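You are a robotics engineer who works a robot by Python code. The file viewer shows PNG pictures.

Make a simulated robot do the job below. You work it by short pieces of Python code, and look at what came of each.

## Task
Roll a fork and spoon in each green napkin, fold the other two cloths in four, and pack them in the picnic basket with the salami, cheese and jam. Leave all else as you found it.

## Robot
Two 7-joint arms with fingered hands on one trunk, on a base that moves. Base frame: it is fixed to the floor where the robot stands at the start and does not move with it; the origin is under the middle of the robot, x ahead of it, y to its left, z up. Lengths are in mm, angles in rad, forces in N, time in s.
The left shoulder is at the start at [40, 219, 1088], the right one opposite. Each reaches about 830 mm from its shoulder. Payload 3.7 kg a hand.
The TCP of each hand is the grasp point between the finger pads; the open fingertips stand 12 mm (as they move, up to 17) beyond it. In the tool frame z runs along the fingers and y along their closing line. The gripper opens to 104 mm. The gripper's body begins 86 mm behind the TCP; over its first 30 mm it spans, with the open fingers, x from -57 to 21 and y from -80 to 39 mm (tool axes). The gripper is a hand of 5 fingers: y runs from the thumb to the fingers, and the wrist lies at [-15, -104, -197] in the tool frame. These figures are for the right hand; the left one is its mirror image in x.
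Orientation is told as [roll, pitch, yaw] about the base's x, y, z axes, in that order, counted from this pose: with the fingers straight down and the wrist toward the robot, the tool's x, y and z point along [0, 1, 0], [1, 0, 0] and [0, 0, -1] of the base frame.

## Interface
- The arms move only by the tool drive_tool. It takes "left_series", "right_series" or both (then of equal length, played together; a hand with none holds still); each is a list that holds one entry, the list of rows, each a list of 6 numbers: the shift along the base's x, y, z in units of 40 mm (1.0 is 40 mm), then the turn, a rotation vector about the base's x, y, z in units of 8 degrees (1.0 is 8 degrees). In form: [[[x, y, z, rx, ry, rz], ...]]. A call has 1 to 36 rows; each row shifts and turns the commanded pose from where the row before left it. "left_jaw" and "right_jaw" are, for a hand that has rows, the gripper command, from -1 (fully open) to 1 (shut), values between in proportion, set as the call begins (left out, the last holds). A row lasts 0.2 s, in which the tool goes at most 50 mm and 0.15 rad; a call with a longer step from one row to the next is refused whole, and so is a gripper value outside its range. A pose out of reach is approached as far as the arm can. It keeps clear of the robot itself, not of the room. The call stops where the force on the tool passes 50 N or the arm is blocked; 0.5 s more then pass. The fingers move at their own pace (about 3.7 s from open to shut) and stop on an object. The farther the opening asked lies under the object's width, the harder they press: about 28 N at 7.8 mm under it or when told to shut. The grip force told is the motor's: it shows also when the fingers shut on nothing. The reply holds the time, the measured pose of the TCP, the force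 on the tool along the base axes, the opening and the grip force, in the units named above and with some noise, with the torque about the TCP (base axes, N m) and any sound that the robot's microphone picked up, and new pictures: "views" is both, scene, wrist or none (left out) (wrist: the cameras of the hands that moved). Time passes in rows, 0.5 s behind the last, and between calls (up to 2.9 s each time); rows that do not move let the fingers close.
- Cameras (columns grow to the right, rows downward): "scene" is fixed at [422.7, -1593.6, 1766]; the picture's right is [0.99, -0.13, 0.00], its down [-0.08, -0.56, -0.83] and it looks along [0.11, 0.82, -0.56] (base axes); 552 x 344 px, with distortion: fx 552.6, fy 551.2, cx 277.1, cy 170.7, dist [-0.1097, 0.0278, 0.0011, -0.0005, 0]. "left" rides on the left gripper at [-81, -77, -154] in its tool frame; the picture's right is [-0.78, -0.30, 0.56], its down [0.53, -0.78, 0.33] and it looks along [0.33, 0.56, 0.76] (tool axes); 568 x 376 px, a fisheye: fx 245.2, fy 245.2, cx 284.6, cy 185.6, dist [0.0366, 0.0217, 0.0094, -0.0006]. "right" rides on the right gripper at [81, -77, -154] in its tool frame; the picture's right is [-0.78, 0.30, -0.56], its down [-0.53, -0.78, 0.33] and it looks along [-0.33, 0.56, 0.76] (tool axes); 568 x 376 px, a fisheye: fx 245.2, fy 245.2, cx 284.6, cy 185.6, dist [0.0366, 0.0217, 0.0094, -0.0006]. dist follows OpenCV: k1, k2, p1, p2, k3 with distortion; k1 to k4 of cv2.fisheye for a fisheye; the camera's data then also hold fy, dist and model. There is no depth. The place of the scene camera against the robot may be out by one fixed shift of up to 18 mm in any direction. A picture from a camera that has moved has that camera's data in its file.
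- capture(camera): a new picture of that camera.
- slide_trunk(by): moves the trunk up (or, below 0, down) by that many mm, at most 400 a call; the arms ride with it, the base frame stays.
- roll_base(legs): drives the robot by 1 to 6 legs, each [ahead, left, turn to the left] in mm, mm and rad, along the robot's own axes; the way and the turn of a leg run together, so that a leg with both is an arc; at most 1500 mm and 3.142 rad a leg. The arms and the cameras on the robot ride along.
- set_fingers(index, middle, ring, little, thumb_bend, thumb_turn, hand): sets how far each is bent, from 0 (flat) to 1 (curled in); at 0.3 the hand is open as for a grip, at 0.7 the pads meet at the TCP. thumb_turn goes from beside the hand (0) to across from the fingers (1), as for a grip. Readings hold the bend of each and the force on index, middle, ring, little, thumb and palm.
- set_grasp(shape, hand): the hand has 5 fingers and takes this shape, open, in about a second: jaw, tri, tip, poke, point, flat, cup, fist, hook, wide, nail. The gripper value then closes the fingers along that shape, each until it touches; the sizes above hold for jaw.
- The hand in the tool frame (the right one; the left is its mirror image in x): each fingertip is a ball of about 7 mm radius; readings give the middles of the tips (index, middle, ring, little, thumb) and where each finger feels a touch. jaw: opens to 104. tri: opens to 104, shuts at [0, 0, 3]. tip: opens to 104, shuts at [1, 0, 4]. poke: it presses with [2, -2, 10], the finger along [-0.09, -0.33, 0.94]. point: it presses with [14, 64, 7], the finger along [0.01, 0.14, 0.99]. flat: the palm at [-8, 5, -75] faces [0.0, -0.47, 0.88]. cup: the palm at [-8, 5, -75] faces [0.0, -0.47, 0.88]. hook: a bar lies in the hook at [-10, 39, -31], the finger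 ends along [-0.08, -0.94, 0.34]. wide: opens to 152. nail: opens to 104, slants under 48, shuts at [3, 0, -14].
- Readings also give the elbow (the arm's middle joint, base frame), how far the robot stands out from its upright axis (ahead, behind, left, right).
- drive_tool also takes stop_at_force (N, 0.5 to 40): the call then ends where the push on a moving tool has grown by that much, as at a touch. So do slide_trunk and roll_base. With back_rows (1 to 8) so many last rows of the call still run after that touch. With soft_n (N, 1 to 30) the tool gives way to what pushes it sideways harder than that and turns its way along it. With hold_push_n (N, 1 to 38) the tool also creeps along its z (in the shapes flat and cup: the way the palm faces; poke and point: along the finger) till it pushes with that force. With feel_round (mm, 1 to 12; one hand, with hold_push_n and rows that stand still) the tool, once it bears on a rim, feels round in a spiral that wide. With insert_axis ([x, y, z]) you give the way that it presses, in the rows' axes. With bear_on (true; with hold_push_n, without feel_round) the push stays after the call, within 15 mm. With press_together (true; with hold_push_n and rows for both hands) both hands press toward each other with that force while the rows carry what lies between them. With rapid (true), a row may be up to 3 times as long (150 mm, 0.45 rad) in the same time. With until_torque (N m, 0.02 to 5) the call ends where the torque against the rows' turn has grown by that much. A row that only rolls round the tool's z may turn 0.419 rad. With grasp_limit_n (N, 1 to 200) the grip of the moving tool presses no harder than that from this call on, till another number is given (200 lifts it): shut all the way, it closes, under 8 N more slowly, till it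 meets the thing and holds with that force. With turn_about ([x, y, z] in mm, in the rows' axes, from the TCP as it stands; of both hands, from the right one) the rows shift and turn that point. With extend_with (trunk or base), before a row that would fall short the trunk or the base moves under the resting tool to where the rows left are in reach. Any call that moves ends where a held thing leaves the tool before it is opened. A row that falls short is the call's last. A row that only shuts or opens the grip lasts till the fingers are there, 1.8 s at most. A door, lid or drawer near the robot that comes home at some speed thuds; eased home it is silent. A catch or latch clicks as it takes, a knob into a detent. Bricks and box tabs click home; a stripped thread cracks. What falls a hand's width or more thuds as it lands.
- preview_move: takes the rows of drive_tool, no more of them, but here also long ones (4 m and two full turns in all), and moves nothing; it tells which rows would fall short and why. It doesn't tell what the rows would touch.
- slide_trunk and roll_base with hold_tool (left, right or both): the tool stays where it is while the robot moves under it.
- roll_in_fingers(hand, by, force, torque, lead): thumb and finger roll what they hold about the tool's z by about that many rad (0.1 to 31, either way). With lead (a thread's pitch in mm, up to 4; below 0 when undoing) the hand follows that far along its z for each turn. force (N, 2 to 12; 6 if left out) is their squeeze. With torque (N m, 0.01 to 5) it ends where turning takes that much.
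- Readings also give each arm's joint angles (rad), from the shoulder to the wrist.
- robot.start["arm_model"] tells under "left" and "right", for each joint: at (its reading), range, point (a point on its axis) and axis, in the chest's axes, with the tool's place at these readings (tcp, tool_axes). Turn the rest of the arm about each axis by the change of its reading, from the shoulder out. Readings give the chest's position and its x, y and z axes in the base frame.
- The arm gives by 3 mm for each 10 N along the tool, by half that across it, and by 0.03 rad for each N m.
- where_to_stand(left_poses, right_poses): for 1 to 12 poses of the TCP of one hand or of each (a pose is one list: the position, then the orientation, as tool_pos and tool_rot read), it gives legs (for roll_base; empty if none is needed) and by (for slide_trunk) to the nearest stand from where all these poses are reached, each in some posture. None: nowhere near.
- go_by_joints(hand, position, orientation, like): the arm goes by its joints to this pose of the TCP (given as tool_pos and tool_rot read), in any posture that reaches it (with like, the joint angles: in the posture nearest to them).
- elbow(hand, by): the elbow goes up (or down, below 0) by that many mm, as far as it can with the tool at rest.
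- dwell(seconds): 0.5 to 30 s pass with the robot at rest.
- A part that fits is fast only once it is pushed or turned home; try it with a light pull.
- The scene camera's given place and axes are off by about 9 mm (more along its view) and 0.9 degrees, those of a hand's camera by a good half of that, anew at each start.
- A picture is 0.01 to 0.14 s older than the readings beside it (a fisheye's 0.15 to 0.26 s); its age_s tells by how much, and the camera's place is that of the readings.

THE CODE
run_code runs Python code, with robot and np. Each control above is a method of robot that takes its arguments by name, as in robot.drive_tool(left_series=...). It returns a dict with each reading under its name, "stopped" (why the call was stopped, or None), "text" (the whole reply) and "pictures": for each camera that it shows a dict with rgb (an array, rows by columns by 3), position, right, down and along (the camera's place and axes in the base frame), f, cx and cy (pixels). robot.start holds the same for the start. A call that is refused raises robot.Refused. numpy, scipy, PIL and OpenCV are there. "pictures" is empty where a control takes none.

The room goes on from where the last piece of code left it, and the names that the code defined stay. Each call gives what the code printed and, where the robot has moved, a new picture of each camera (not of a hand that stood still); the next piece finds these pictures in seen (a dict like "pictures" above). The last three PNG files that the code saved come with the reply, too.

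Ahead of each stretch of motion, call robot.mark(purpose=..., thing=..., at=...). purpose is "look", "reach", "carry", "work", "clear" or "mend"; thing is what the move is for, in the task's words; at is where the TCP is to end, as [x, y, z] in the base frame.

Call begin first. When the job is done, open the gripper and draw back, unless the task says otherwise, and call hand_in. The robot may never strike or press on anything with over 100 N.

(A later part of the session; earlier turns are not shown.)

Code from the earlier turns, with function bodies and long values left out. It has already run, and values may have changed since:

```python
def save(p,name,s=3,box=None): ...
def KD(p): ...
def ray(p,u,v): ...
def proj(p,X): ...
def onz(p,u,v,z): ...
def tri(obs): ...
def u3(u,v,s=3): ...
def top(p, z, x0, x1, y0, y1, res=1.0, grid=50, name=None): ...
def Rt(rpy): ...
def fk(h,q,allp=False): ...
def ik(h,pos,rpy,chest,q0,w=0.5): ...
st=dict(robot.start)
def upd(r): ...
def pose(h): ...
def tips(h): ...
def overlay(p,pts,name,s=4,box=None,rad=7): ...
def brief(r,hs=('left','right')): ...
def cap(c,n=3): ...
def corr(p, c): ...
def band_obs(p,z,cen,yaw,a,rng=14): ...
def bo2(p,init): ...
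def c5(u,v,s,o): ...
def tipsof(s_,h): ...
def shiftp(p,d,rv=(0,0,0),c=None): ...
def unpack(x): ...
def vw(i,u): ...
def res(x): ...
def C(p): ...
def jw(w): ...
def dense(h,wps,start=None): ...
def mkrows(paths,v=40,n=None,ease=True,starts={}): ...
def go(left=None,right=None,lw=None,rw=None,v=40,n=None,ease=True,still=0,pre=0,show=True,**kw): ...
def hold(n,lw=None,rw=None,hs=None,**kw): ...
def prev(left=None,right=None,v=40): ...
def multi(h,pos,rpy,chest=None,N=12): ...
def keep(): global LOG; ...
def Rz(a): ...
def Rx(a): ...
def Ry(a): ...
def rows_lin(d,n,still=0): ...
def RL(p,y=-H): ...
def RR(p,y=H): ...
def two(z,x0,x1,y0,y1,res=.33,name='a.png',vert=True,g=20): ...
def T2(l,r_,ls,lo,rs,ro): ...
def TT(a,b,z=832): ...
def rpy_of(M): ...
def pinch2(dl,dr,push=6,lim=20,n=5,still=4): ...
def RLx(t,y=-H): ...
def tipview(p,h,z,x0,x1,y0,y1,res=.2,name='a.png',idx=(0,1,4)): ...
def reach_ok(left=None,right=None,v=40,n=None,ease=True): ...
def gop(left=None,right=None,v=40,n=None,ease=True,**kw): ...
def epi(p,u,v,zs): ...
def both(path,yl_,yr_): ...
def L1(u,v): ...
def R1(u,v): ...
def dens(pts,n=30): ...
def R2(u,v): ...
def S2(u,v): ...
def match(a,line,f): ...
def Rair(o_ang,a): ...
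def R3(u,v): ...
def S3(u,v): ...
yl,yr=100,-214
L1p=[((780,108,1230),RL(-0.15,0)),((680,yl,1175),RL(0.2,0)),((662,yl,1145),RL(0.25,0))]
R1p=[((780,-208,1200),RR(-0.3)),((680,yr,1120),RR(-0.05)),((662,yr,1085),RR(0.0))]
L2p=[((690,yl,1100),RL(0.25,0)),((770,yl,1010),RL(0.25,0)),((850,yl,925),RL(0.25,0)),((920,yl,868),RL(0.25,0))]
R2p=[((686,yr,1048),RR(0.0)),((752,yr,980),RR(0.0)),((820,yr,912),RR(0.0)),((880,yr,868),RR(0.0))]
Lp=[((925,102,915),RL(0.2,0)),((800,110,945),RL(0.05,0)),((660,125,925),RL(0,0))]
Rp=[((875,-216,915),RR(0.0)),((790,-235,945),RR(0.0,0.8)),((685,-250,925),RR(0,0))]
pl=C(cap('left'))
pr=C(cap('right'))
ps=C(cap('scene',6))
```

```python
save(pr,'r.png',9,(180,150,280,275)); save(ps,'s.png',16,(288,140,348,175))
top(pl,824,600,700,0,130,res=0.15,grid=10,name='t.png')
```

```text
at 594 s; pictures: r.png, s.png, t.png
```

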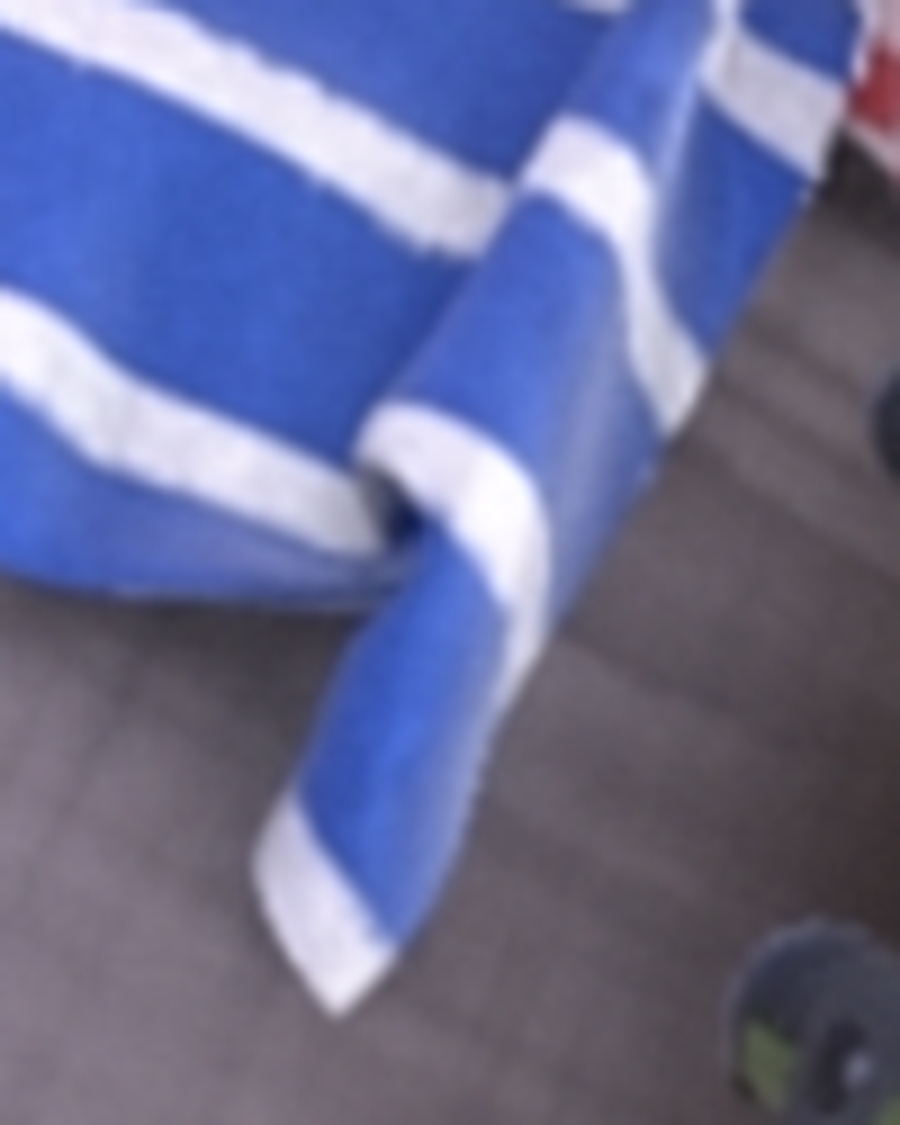

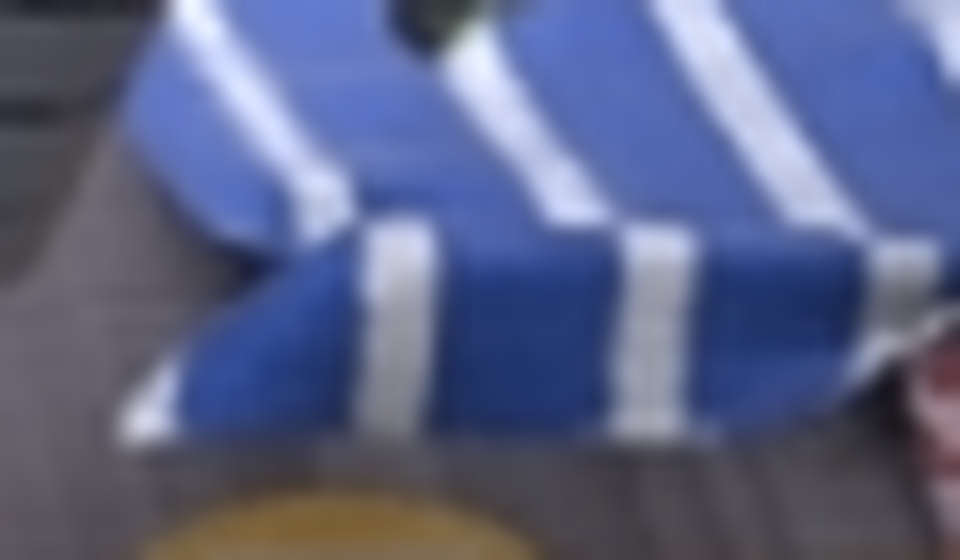

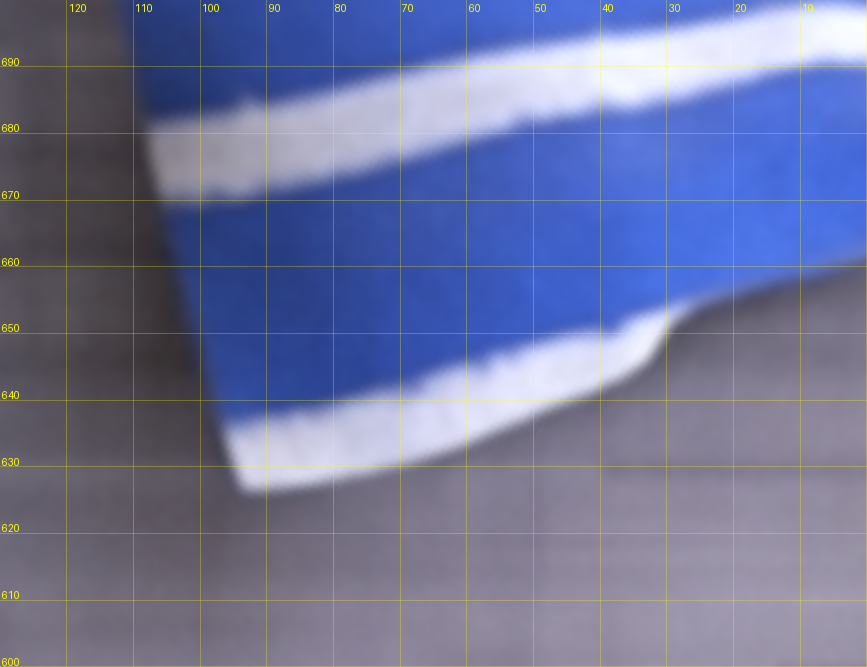

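```python
Lp=[((664,92,885),RL(0,0.15)),((664,84,860),RL(0,0.2)),((664,84,837),RL(0,0.2))]
Rp=[((676,-236,890),RR(0,1.1)),((674,-232,862),RR(0,1.4)),((674,-232,837),RR(0,1.4))]
robot.mark(purpose="reach",thing="blue striped cloth (near corners)",at=[664,84,836])
gop(left=Lp,right=Rp,v=22,lw=40,rw=36)
pl=C(cap('left')); pr=C(cap('right'))
save(pl,'l.png',4,(220,130,440,330)); save(pr,'r.png',4,(170,130,390,330))
```

```text
t 599.7 stopped None
  left [664.3, 84.0, 836.9] [0.002, 0.007, 0.194] F [0.2, -0.4, 0.0] w 39.2 gf 0.1 ff [0.0, 0.0, 0.0, 0.0, 0.0, 0.1] q [1.37, 0.94, -2.16, 2.28, 0.28, -1.3, 1.96] el [529.9, 335.8, 1174.0]
  right [673.7, -232.5, 836.7] [0.0, 0.0, 1.393] F [-0.3, 0.1, 0.1] w 36.8 gf 0.0 ff [0.1, 0.0, 0.0, 0.0, 0.1, 0.0] q [1.35, 0.85, -1.96, 1.93, 1.45, -0.49, -0.36] el [557.1, -574.8, 1169.1]
at 600 s; pictures: scene, right, left, l.png, r.png
```

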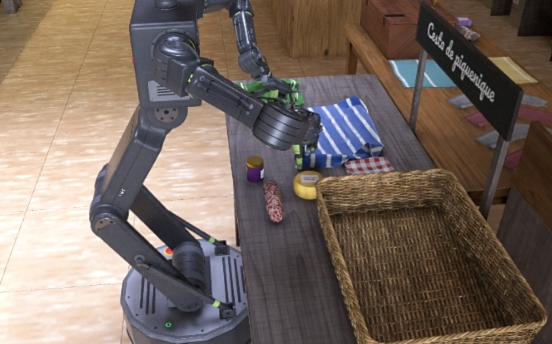

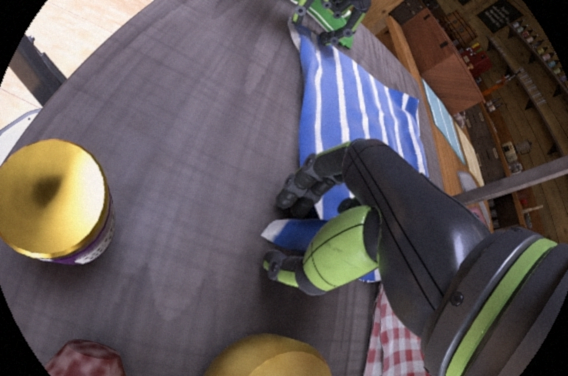

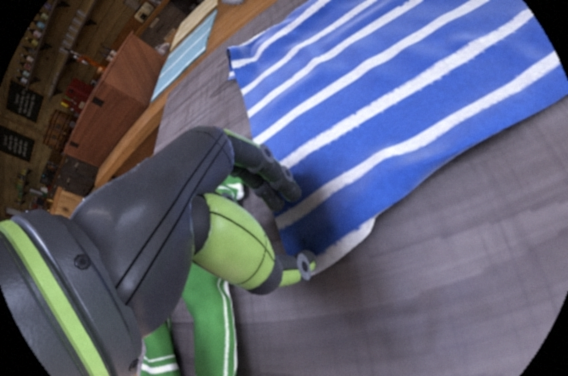

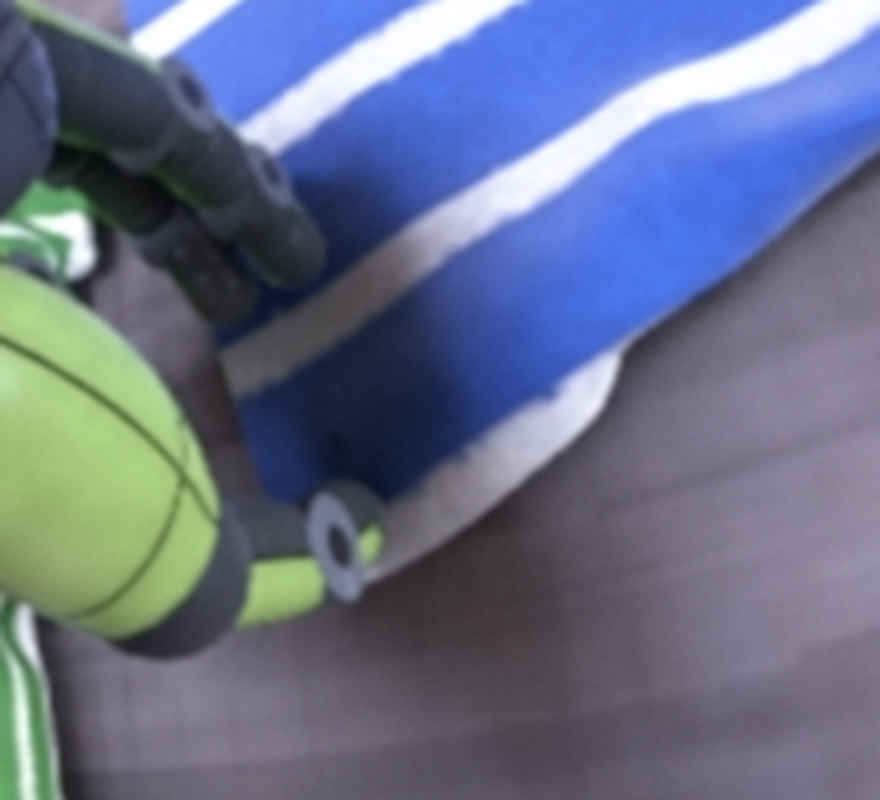

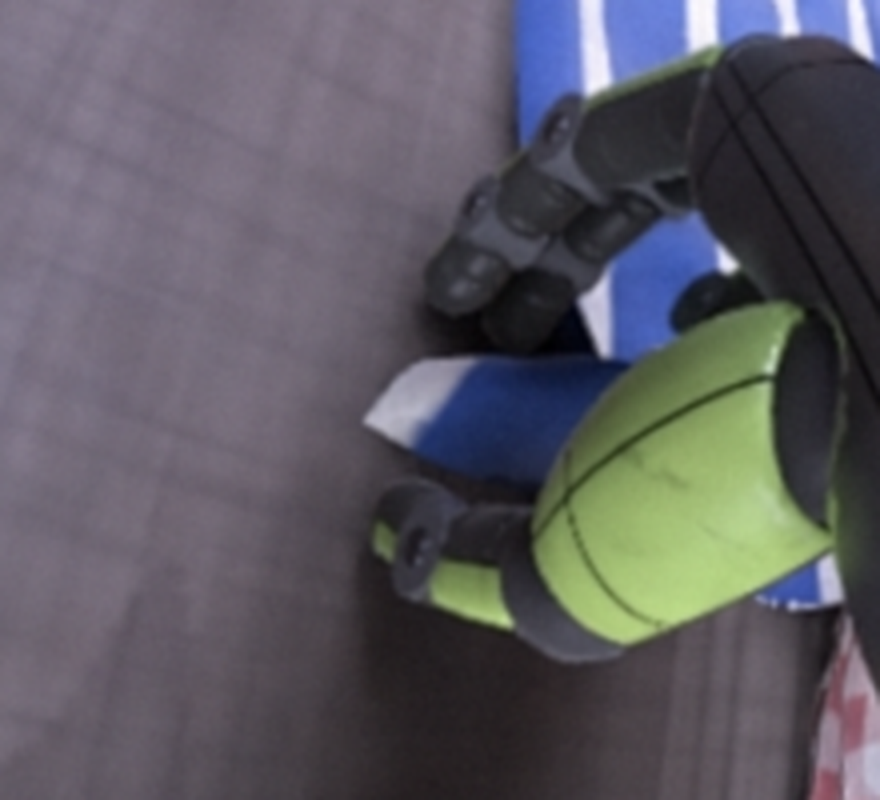

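```python
robot.mark(purpose="work",thing="blue striped cloth (pinch corners, lift)",at=[690,90,900])
pinch2((0,0,0),(0,0,0),push=6,n=5)
gop(left=[((668,86,862),RL(0,0.18)),((690,95,905),RL(0,0.1))],right=[((678,-231,862),RR(0,1.4)),((697,-228,905),RR(0,1.45))],v=14)
pl=C(cap('left')); pr=C(cap('right'))
save(pl,'l.png',4,(220,130,440,330)); save(pr,'r.png',4,(170,130,390,330))
```

```text
t 601.0 stopped None
  left [665.3, 83.5, 832.9] [0.002, 0.003, 0.194] F [-0.5, 0.7, 6.8] w 40.8 gf 0.0 ff [0.1, 0.0, 0.0, 0.0, 0.1, 0.1] q [1.36, 0.93, -2.15, 2.27, 0.27, -1.29, 1.96] el [531.2, 334.0, 1171.1]
  right [674.2, -232.0, 832.1] [0.0, -0.005, 1.393] F [0.4, 0.1, 6.8] w 35.8 gf 0.1 ff [5.4, 0.0, 0.0, 0.1, 1.3, 0.0] q [1.34, 0.84, -1.96, 1.92, 1.45, -0.48, -0.38] el [558.0, -574.1, 1166.1]
t 605.2 stopped None
  left [665.3, 82.8, 833.8] [0.002, 0.003, 0.194] F [0.6, 0.0, 6.0] w 0.0 gf 20.5 ff [0.0, 0.1, 0.1, 0.0, 0.0, 0.1] q [1.36, 0.93, -2.15, 2.27, 0.27, -1.3, 1.96] el [530.0, 334.0, 1171.1]
  right [674.0, -232.9, 832.6] [-0.002, 0.005, 1.4] F [0.7, -0.9, 4.1] w 0.0 gf 20.2 ff [0.0, 0.0, 0.0, 0.1, 4.3, 0.0] q [1.34, 0.84, -1.96, 1.92, 1.45, -0.5, -0.37] el [558.9, -573.1, 1166.9]
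t 607.8 stopped None
  left [688.7, 95.8, 901.0] [-0.002, -0.002, 0.103] F [0.1, -0.4, -0.3] w 0.0 gf 20.5 ff [0.0, 0.0, 0.0, 0.1, 0.1, 0.1] q [1.57, 1.07, -2.11, 2.34, 0.47, -1.2, 1.72] el [502.9, 358.2, 1215.0]
  right [696.8, -227.3, 903.5] [0.002, -0.005, 1.447] F [-0.2, 0.6, -0.2] w 0.0 gf 20.3 ff [0.1, 0.0, 0.0, 0.0, 0.0, 0.0] q [1.46, 0.86, -1.85, 1.94, 1.68, -0.66, -0.51] el [560.0, -577.0, 1195.1]
at 608 s; pictures: scene, right, left, l.png, r.png
```

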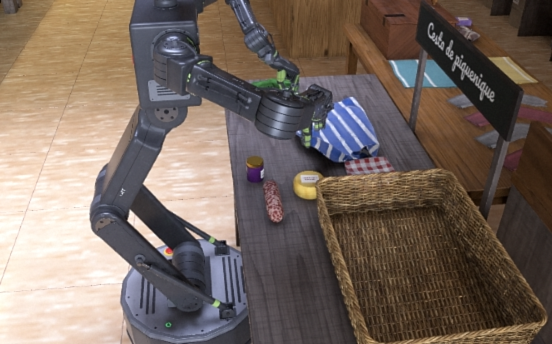

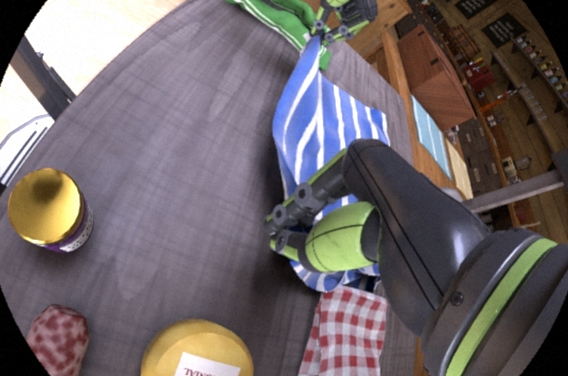

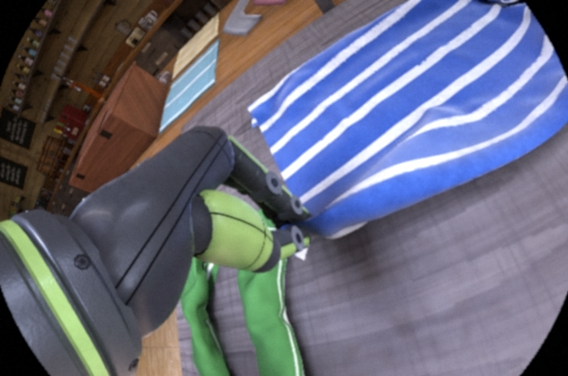

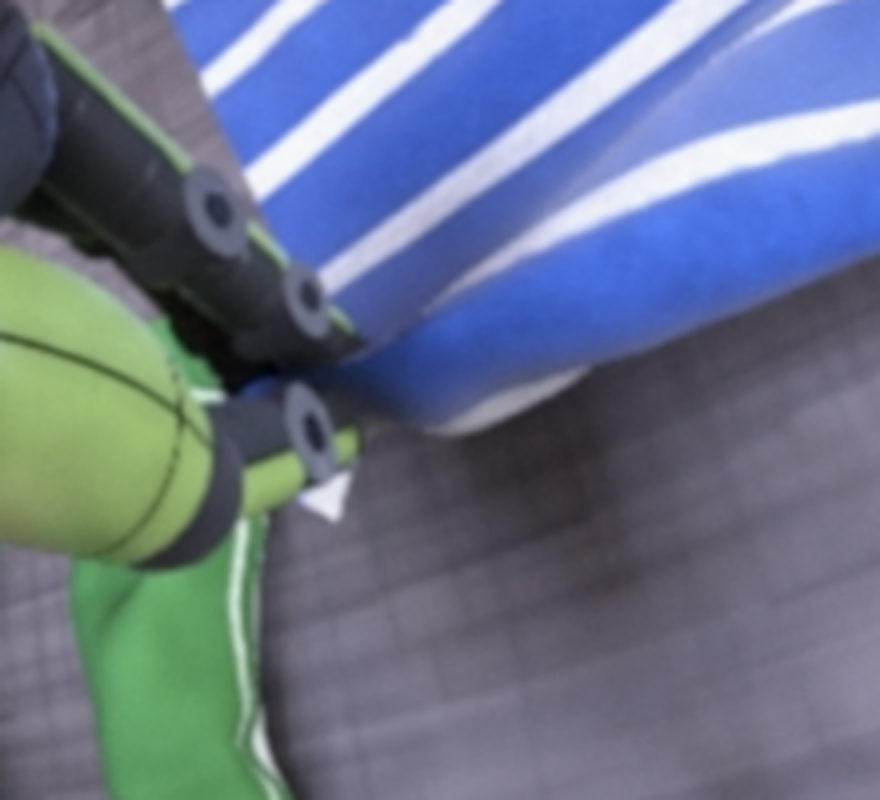

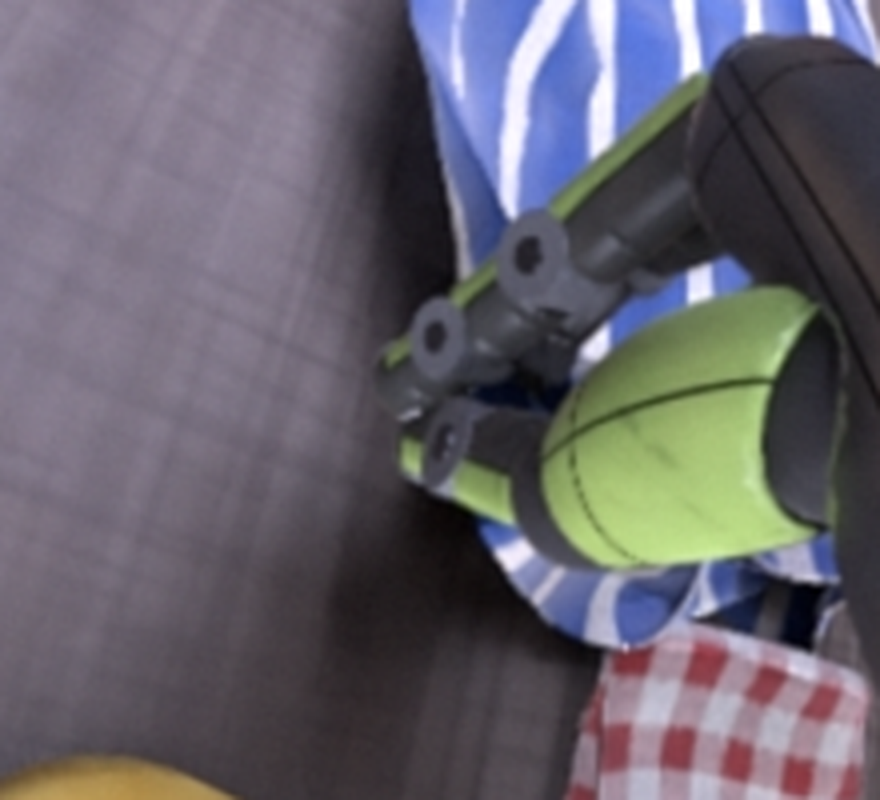

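```python
Lp=[((760,140,1020),RL(0,0.05)),((810,185,1160),RL(-0.1,0)),((820,205,1290),RL(-0.25,0))]
Rp=[((760,-195,1020),RR(-0.05,1.5)),((810,-160,1160),RR(-0.2,1.57)),((820,-147,1300),RR(-0.35,1.57))]
print(reach_ok(Lp,Rp,30))
robot.mark(purpose="work",thing="blue striped cloth (lift by corners)",at=[820,205,1290])
gop(left=Lp,right=Rp,v=24,still=4)
pl=C(cap('left')); pr=C(cap('right')); ps=C(cap('scene',6))
save(pr,'r.png',2); save(pl,'l.png',2); save(ps,'s.png',5,(260,0,440,170))
```

```text
True
t 613.1 stopped None
  left [820.0, 206.2, 1289.8] [0.0, -0.246, 0.0] F [0.2, -2.9, 0.1] w 0.0 gf 19.7 ff [0.0, 0.1, 0.0, 0.1, 0.0, 0.1] q [2.29, 1.13, -1.71, 1.74, 1.45, -1.29, 0.62] el [452.0, 367.0, 1324.1]
  right [819.6, -145.3, 1299.3] [-0.349, 0.003, 1.571] F [-0.2, 2.1, -1.0] w 0.0 gf 20.3 ff [0.1, 0.1, 0.1, 0.1, 0.0, 0.1] q [2.08, 0.43, -1.48, 1.3, 2.08, -1.25, -0.71] el [598.0, -462.0, 1371.0]
at 615 s; pictures: scene, right, left, r.png, l.png, s.png
```

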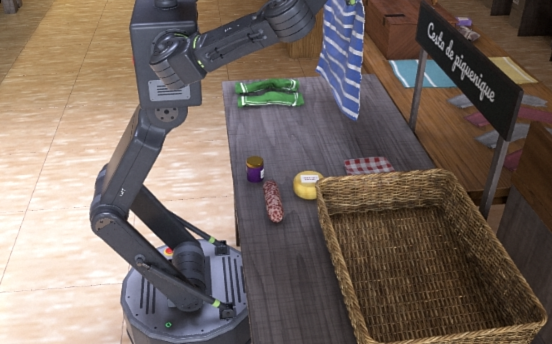

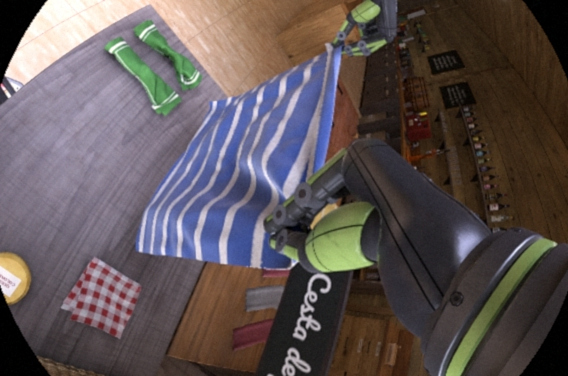

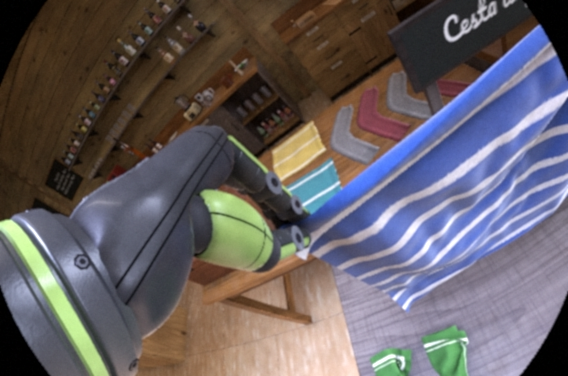

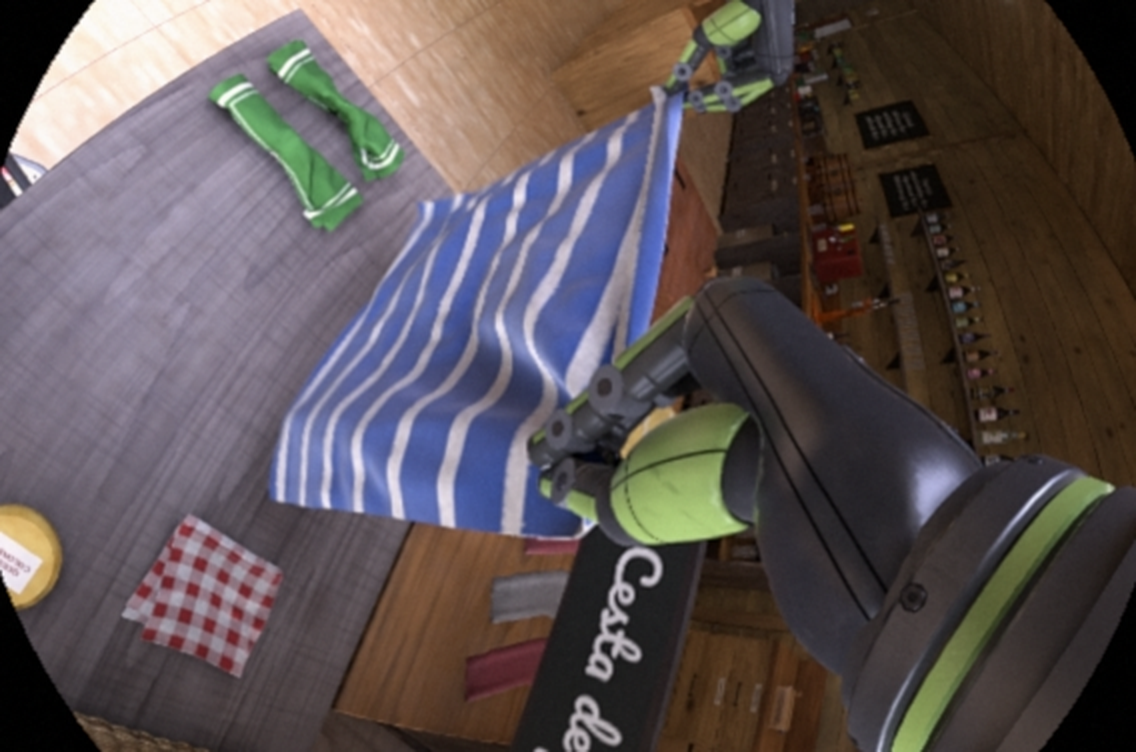

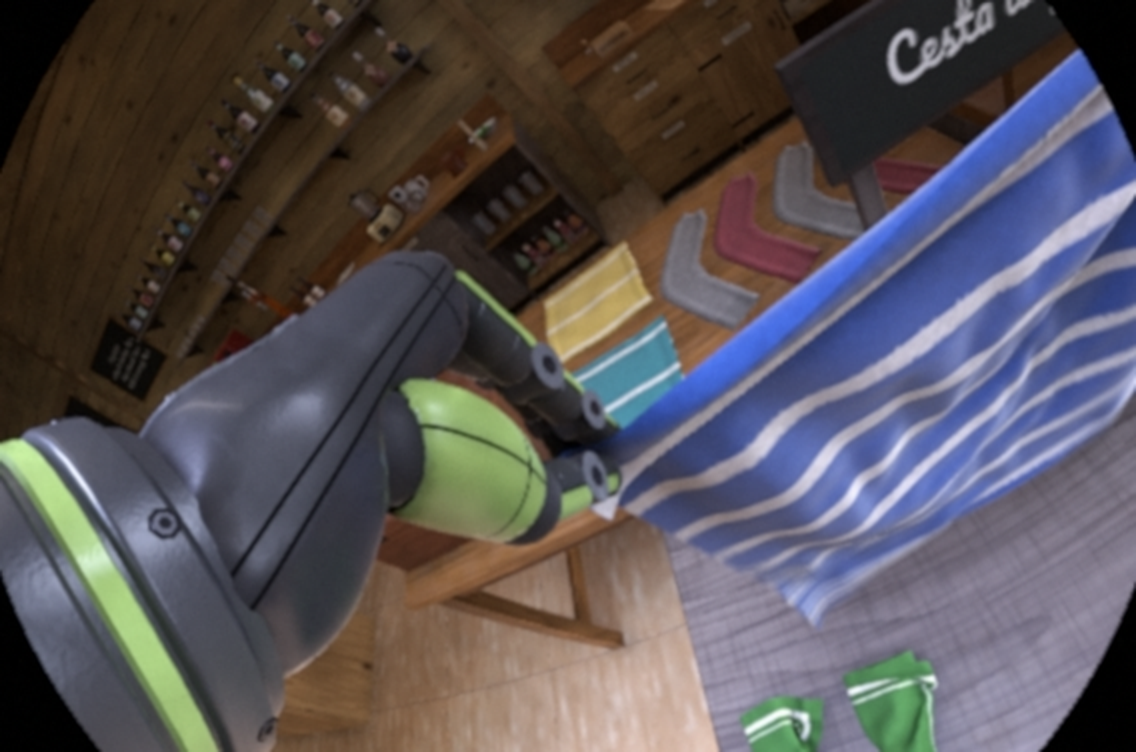

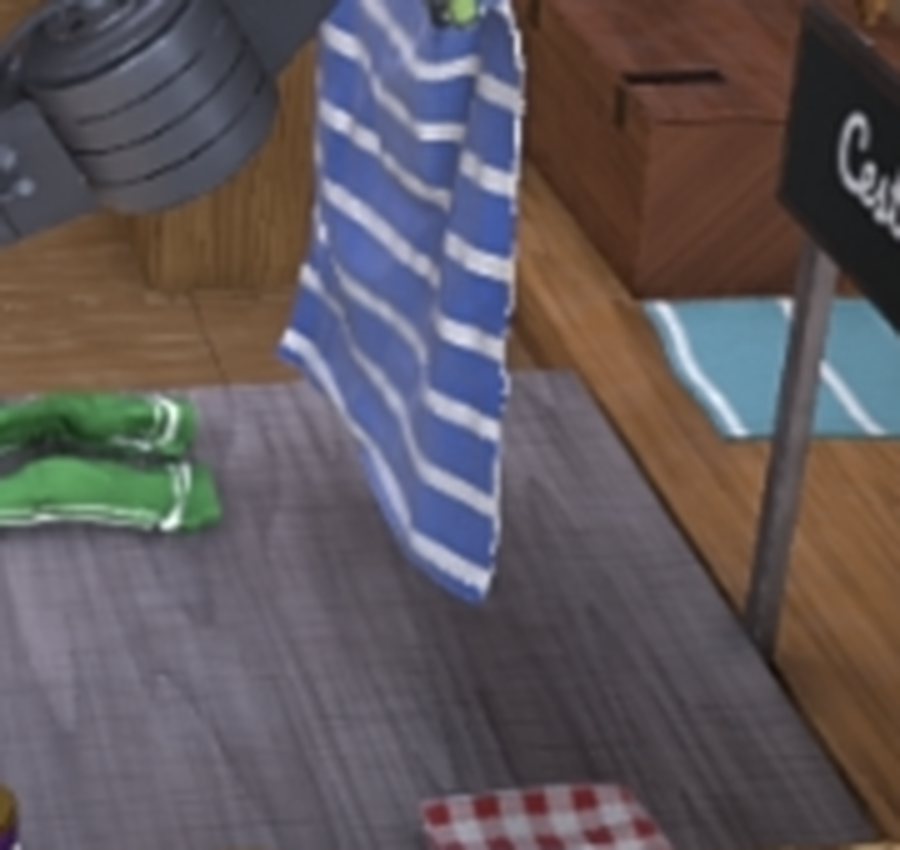

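```python
print('K1',tri([(pr,210,101),(pl,409,313),(ps,260+281/5,355/5)]))
print('K2',tri([(pr,136.5,250),(ps,260+485/5,603/5)]))
for r,s in [((283,499),(487,583)),((303,503),(492,508)),((326,507),(497,432)),((358,511),(502,352)),((398,517),(508,270)),((448,526),(513,187))]:
    print(tri([(pr,r[0]/2,r[1]/2),(ps,260+s[0]/5,s[1]/5)]))
save(pr,'r.png',6,(225,170,345,285))
print(st['stands out'],st['trunk travel left (down, up)'])
```

```text
K1 (array([805.4, 215.8, 923. ]), [8.5, 4.5, 8.8])
K2 (array([ 858.4, -177. ,  928.8]), [3.8, 3.8])
(array([ 861.4, -172. ,  940.2]), [2.4, 2.4])
(array([ 860.8, -171. ,  991.4]), [1.9, 1.9])
(array([ 859.7, -170. , 1041.6]), [1.8, 1.8])
(array([ 859.7, -167.4, 1092.2]), [1.0, 1.0])
(array([ 859.9, -165.8, 1143.1]), [0.2, 0.2])
(array([ 859.1, -165.9, 1194.1]), [0.8, 0.8])
[560.0, 300.0, 570.0, 400.0] [-462.0, 10.0]
at 615 s; pictures: r.png
```

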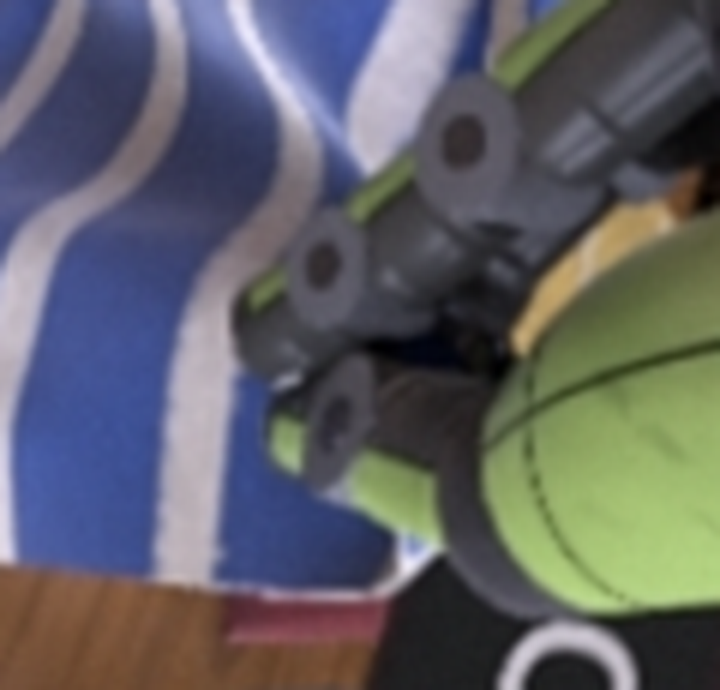

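```python
yl,yr=203,-142
L1p=[((800,yl,1262),RL(-0.2,0)),((792,yl,1228),RL(-0.15,0))]
R1p=[((775,yr,1270),RR(-0.3)),((752,yr,1234),RR(-0.25))]
L2p=[((812,yl,1200),RL(-0.12,0)),((845,yl,1172),RL(-0.1,0)),((895,yl,1126),RL(-0.1,0)),((950,yl,1070),RL(-0.1,0)),((990,yl,1022),RL(-0.1,0))]
R2p=[((772,yr,1206),RR(-0.25)),((805,yr,1178),RR(-0.25)),((855,yr,1132),RR(-0.28)),((910,yr,1076),RR(-0.3)),((950,yr,1028),RR(-0.32))]
print(reach_ok(L1p+L2p,R1p+R2p,30))
robot.mark(purpose="work",thing="blue striped cloth (first fold)",at=[990,yl,1022])
gop(left=L1p,right=R1p,v=12,still=3)
gop(left=L2p,right=R2p,v=14)
pl=C(cap('left')); pr=C(cap('right')); ps=C(cap('scene',6))
two(823,740,1060,-230,260,0.6,'t.png',True)
save(ps,'s.png',5,(260,20,440,190))
```

```text
True
t 618.3 stopped None
  left [792.5, 202.1, 1228.7] [0.001, -0.153, 0.002] F [0.0, -0.7, -0.2] w 0.0 gf 20.1 ff [0.0, 0.0, 0.0, 0.0, 0.0, 0.0] q [2.27, 1.22, -1.78, 1.89, 1.44, -1.29, 0.69] el [436.1, 379.1, 1304.0]
  right [752.3, -142.6, 1233.9] [-0.255, 0.002, 1.569] F [-0.1, 0.2, -0.5] w 0.0 gf 19.9 ff [0.1, 0.0, 0.1, 0.0, 0.0, 0.0] q [2.03, 0.56, -1.52, 1.67, 2.05, -1.13, -0.48] el [589.0, -502.1, 1350.0]
t 623.7 stopped None
  left [989.8, 203.1, 1021.9] [0.002, -0.101, 0.0] F [0.0, -0.8, 0.0] w 0.0 gf 20.5 ff [0.0, 0.0, 0.0, 0.0, 0.0, 0.0] q [1.71, 0.74, -1.89, 1.11, 1.42, -0.72, 0.5] el [579.9, 290.0, 1251.9]
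  right [950.5, -142.0, 1027.9] [-0.318, 0.001, 1.574] F [-0.2, 0.1, -0.5] w 0.0 gf 20.2 ff [0.0, 0.0, 0.1, 0.1, 0.0, 0.1] q [1.57, 0.25, -1.57, 0.88, 1.98, -0.97, -1.17] el [652.1, -407.1, 1223.0]
at 624 s; pictures: scene, right, left, t.png, s.png
```

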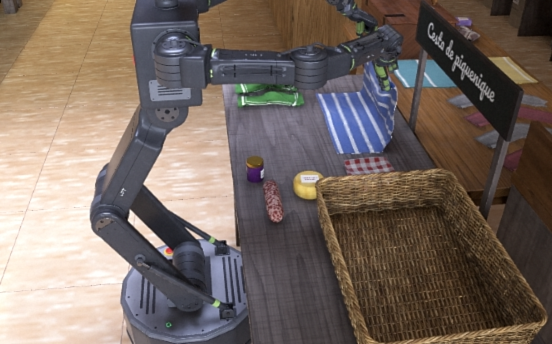

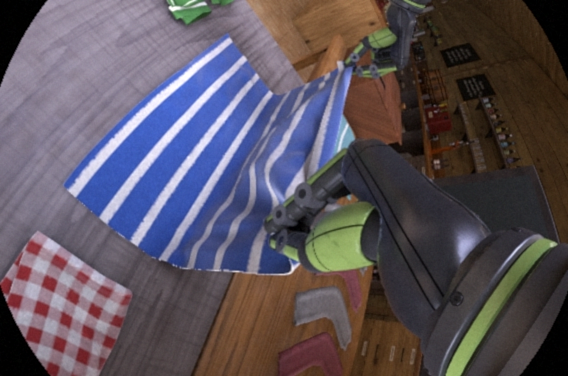

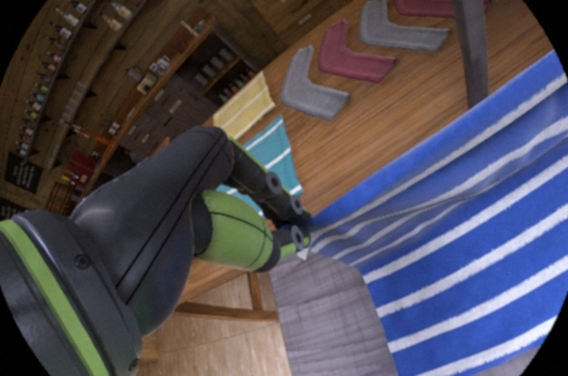

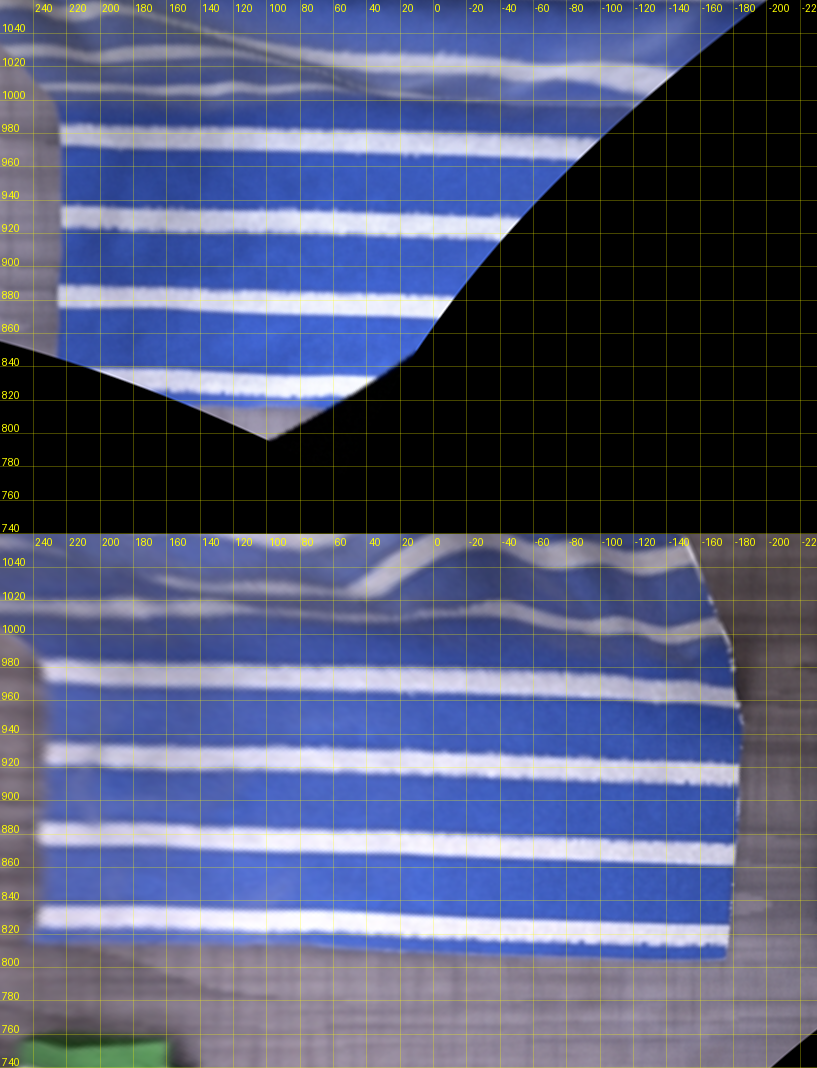

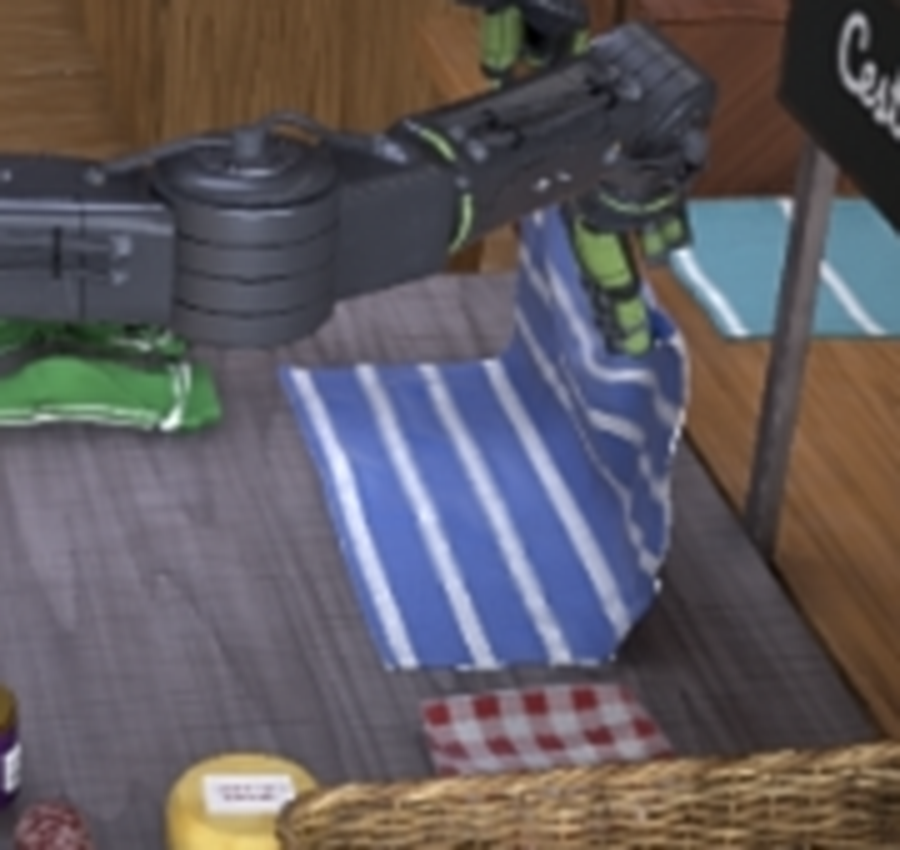

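```python
Lp=[((975,204,995),RL(-0.1,0)),((935,206,958),RL(-0.12,0)),((892,208,915),RL(-0.15,0)),((866,209,872),RL(-0.15,0))]
Rp=[((930,-142,1003),RR(-0.3,1.7)),((886,-142,966),RR(-0.28,1.9)),((842,-142,920),RR(-0.24,2.1)),((818,-142,874),RR(-0.2,2.2))]
print(reach_ok(Lp,Rp,30))
robot.mark(purpose="work",thing="blue striped cloth (first fold)",at=[866,209,872])
gop(left=Lp,right=Rp,v=13)
pl=C(cap('left')); pr=C(cap('right')); ps=C(cap('scene',6))
two(823,740,1060,-230,260,0.6,'t.png',True)
save(pl,'l.png',2); save(pr,'r.png',2)
```

```text
True
t 628.5 stopped None
  left [865.5, 208.3, 872.5] [-0.002, -0.148, -0.004] F [0.0, -0.5, -0.1] w 0.0 gf 20.4 ff [0.1, 0.1, 0.0, 0.0, 0.0, 0.1] q [1.44, 1.04, -1.95, 1.62, 0.59, -0.56, 1.25] el [508.2, 354.0, 1193.8]
  right [817.4, -142.4, 874.2] [-0.166, 0.113, 2.191] F [-0.2, 0.1, -0.4] w 0.0 gf 20.1 ff [0.0, 0.0, 0.0, 0.0, 0.0, 0.0] q [1.34, 0.28, -1.65, 1.09, 1.98, -1.13, -1.6] el [641.0, -417.9, 1152.2]
at 629 s; pictures: scene, right, left, t.png, l.png, r.png
```

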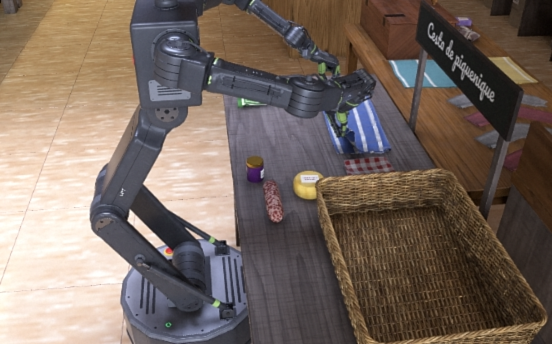

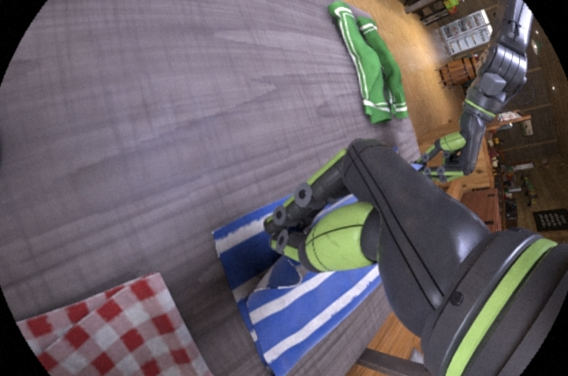

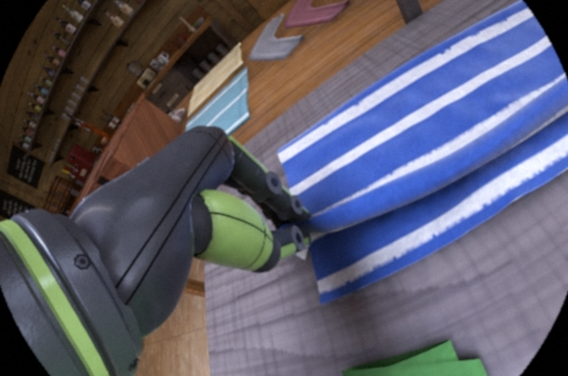

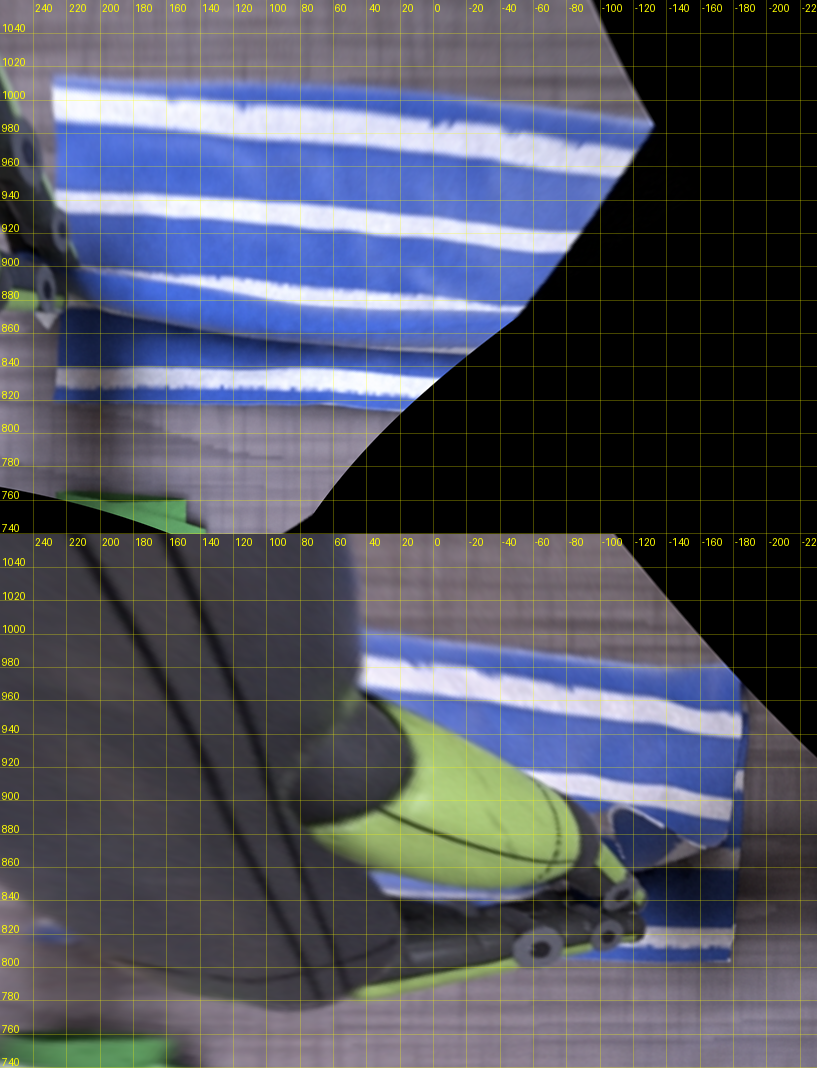

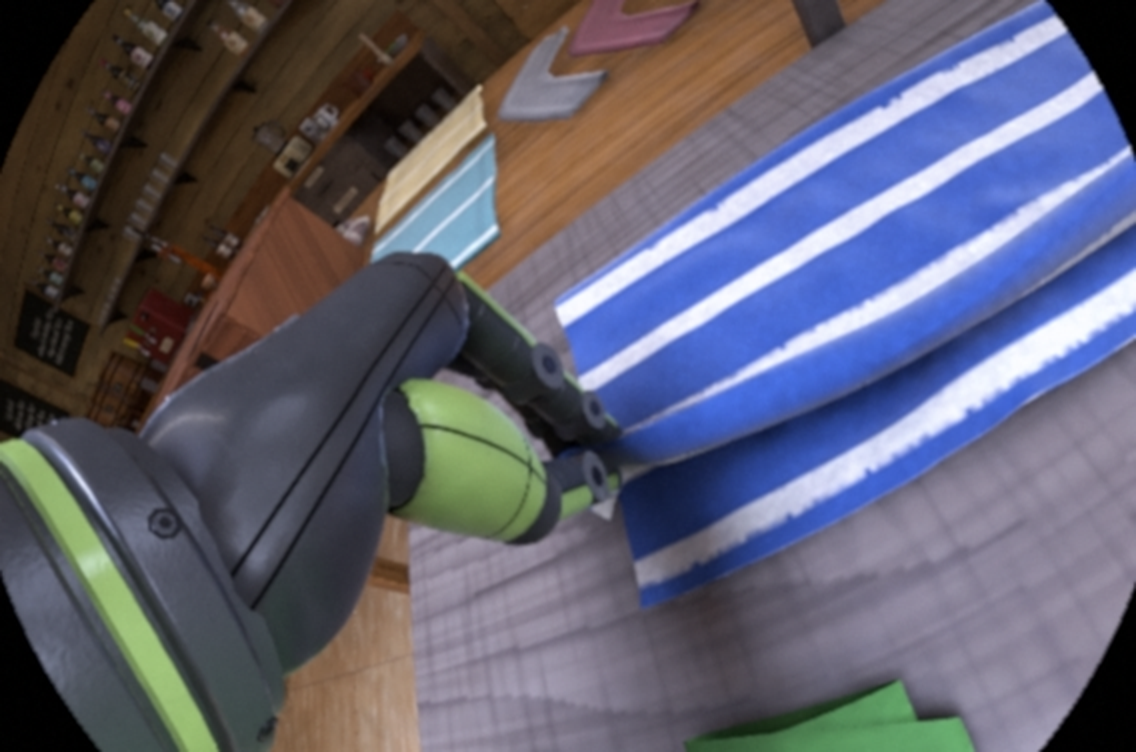

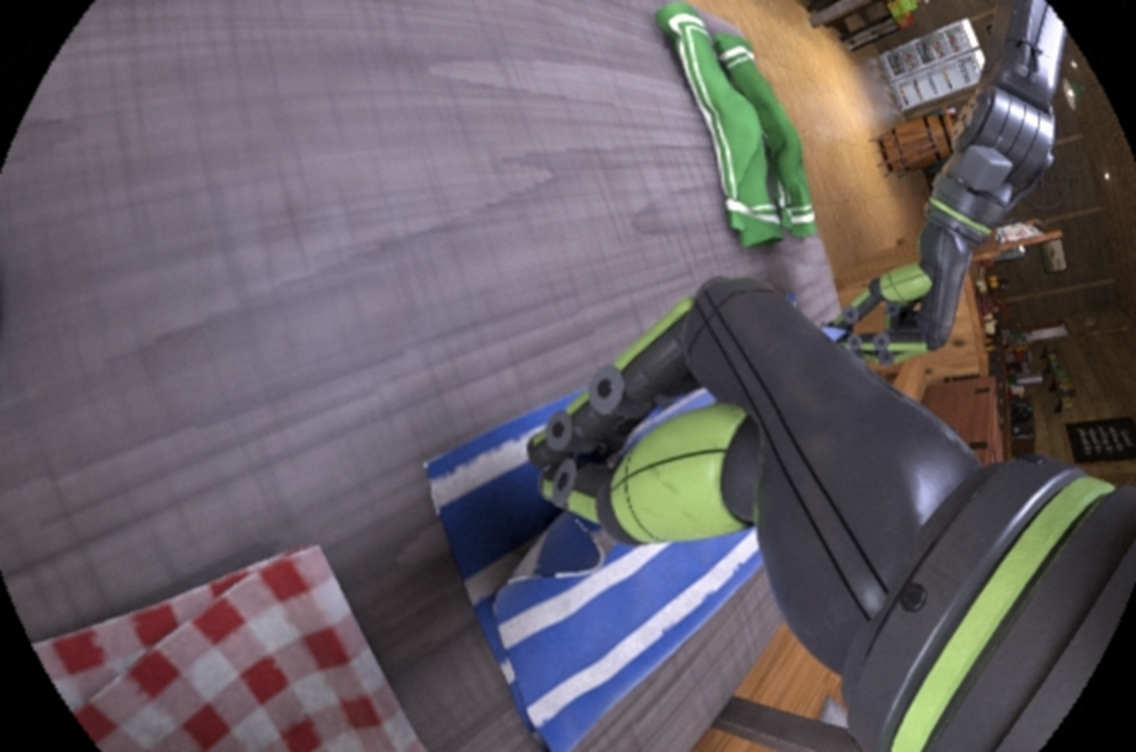

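```python
Lp=[((900,207,930),RL(-0.12,0)),((955,204,985),RL(-0.1,0)),((1000,203,1003),RL(-0.1,0)),((1018,203,998),RL(-0.1,0))]
Rp=[((850,-142,935),RR(-0.25,2.0)),((910,-142,990),RR(-0.32,1.75)),((960,-142,1008),RR(-0.4,1.57)),((980,-142,1001),RR(-0.43,1.57))]
print(reach_ok(Lp,Rp,30))
robot.mark(purpose="mend",thing="blue striped cloth (first fold, crease to the middle)",at=[1018,203,998])
gop(left=Lp,right=Rp,v=14)
pl=C(cap('left')); pr=C(cap('right')); ps=C(cap('scene',6))
two(823,740,1100,-230,260,0.6,'t.png',True)
save(ps,'s.png',7,(300,40,430,170))
```

```text
True
t 633.3 stopped None
  left [1019.2, 203.5, 997.7] [0.002, -0.103, 0.0] F [0.0, -1.1, -0.1] w 0.0 gf 20.0 ff [0.1, 0.0, 0.0, 0.1, 0.1, 0.0] q [1.63, 0.63, -1.88, 0.88, 1.54, -0.67, 0.35] el [604.1, 260.0, 1234.2]
  right [980.0, -141.8, 1000.5] [-0.431, 0.002, 1.568] F [0.1, 0.3, -0.6] w 0.0 gf 19.9 ff [0.1, 0.0, 0.1, 0.0, 0.0, 0.0] q [1.5, 0.21, -1.55, 0.81, 1.93, -0.86, -1.28] el [652.9, -396.0, 1203.1]
at 634 s; pictures: scene, right, left, t.png, s.png
```

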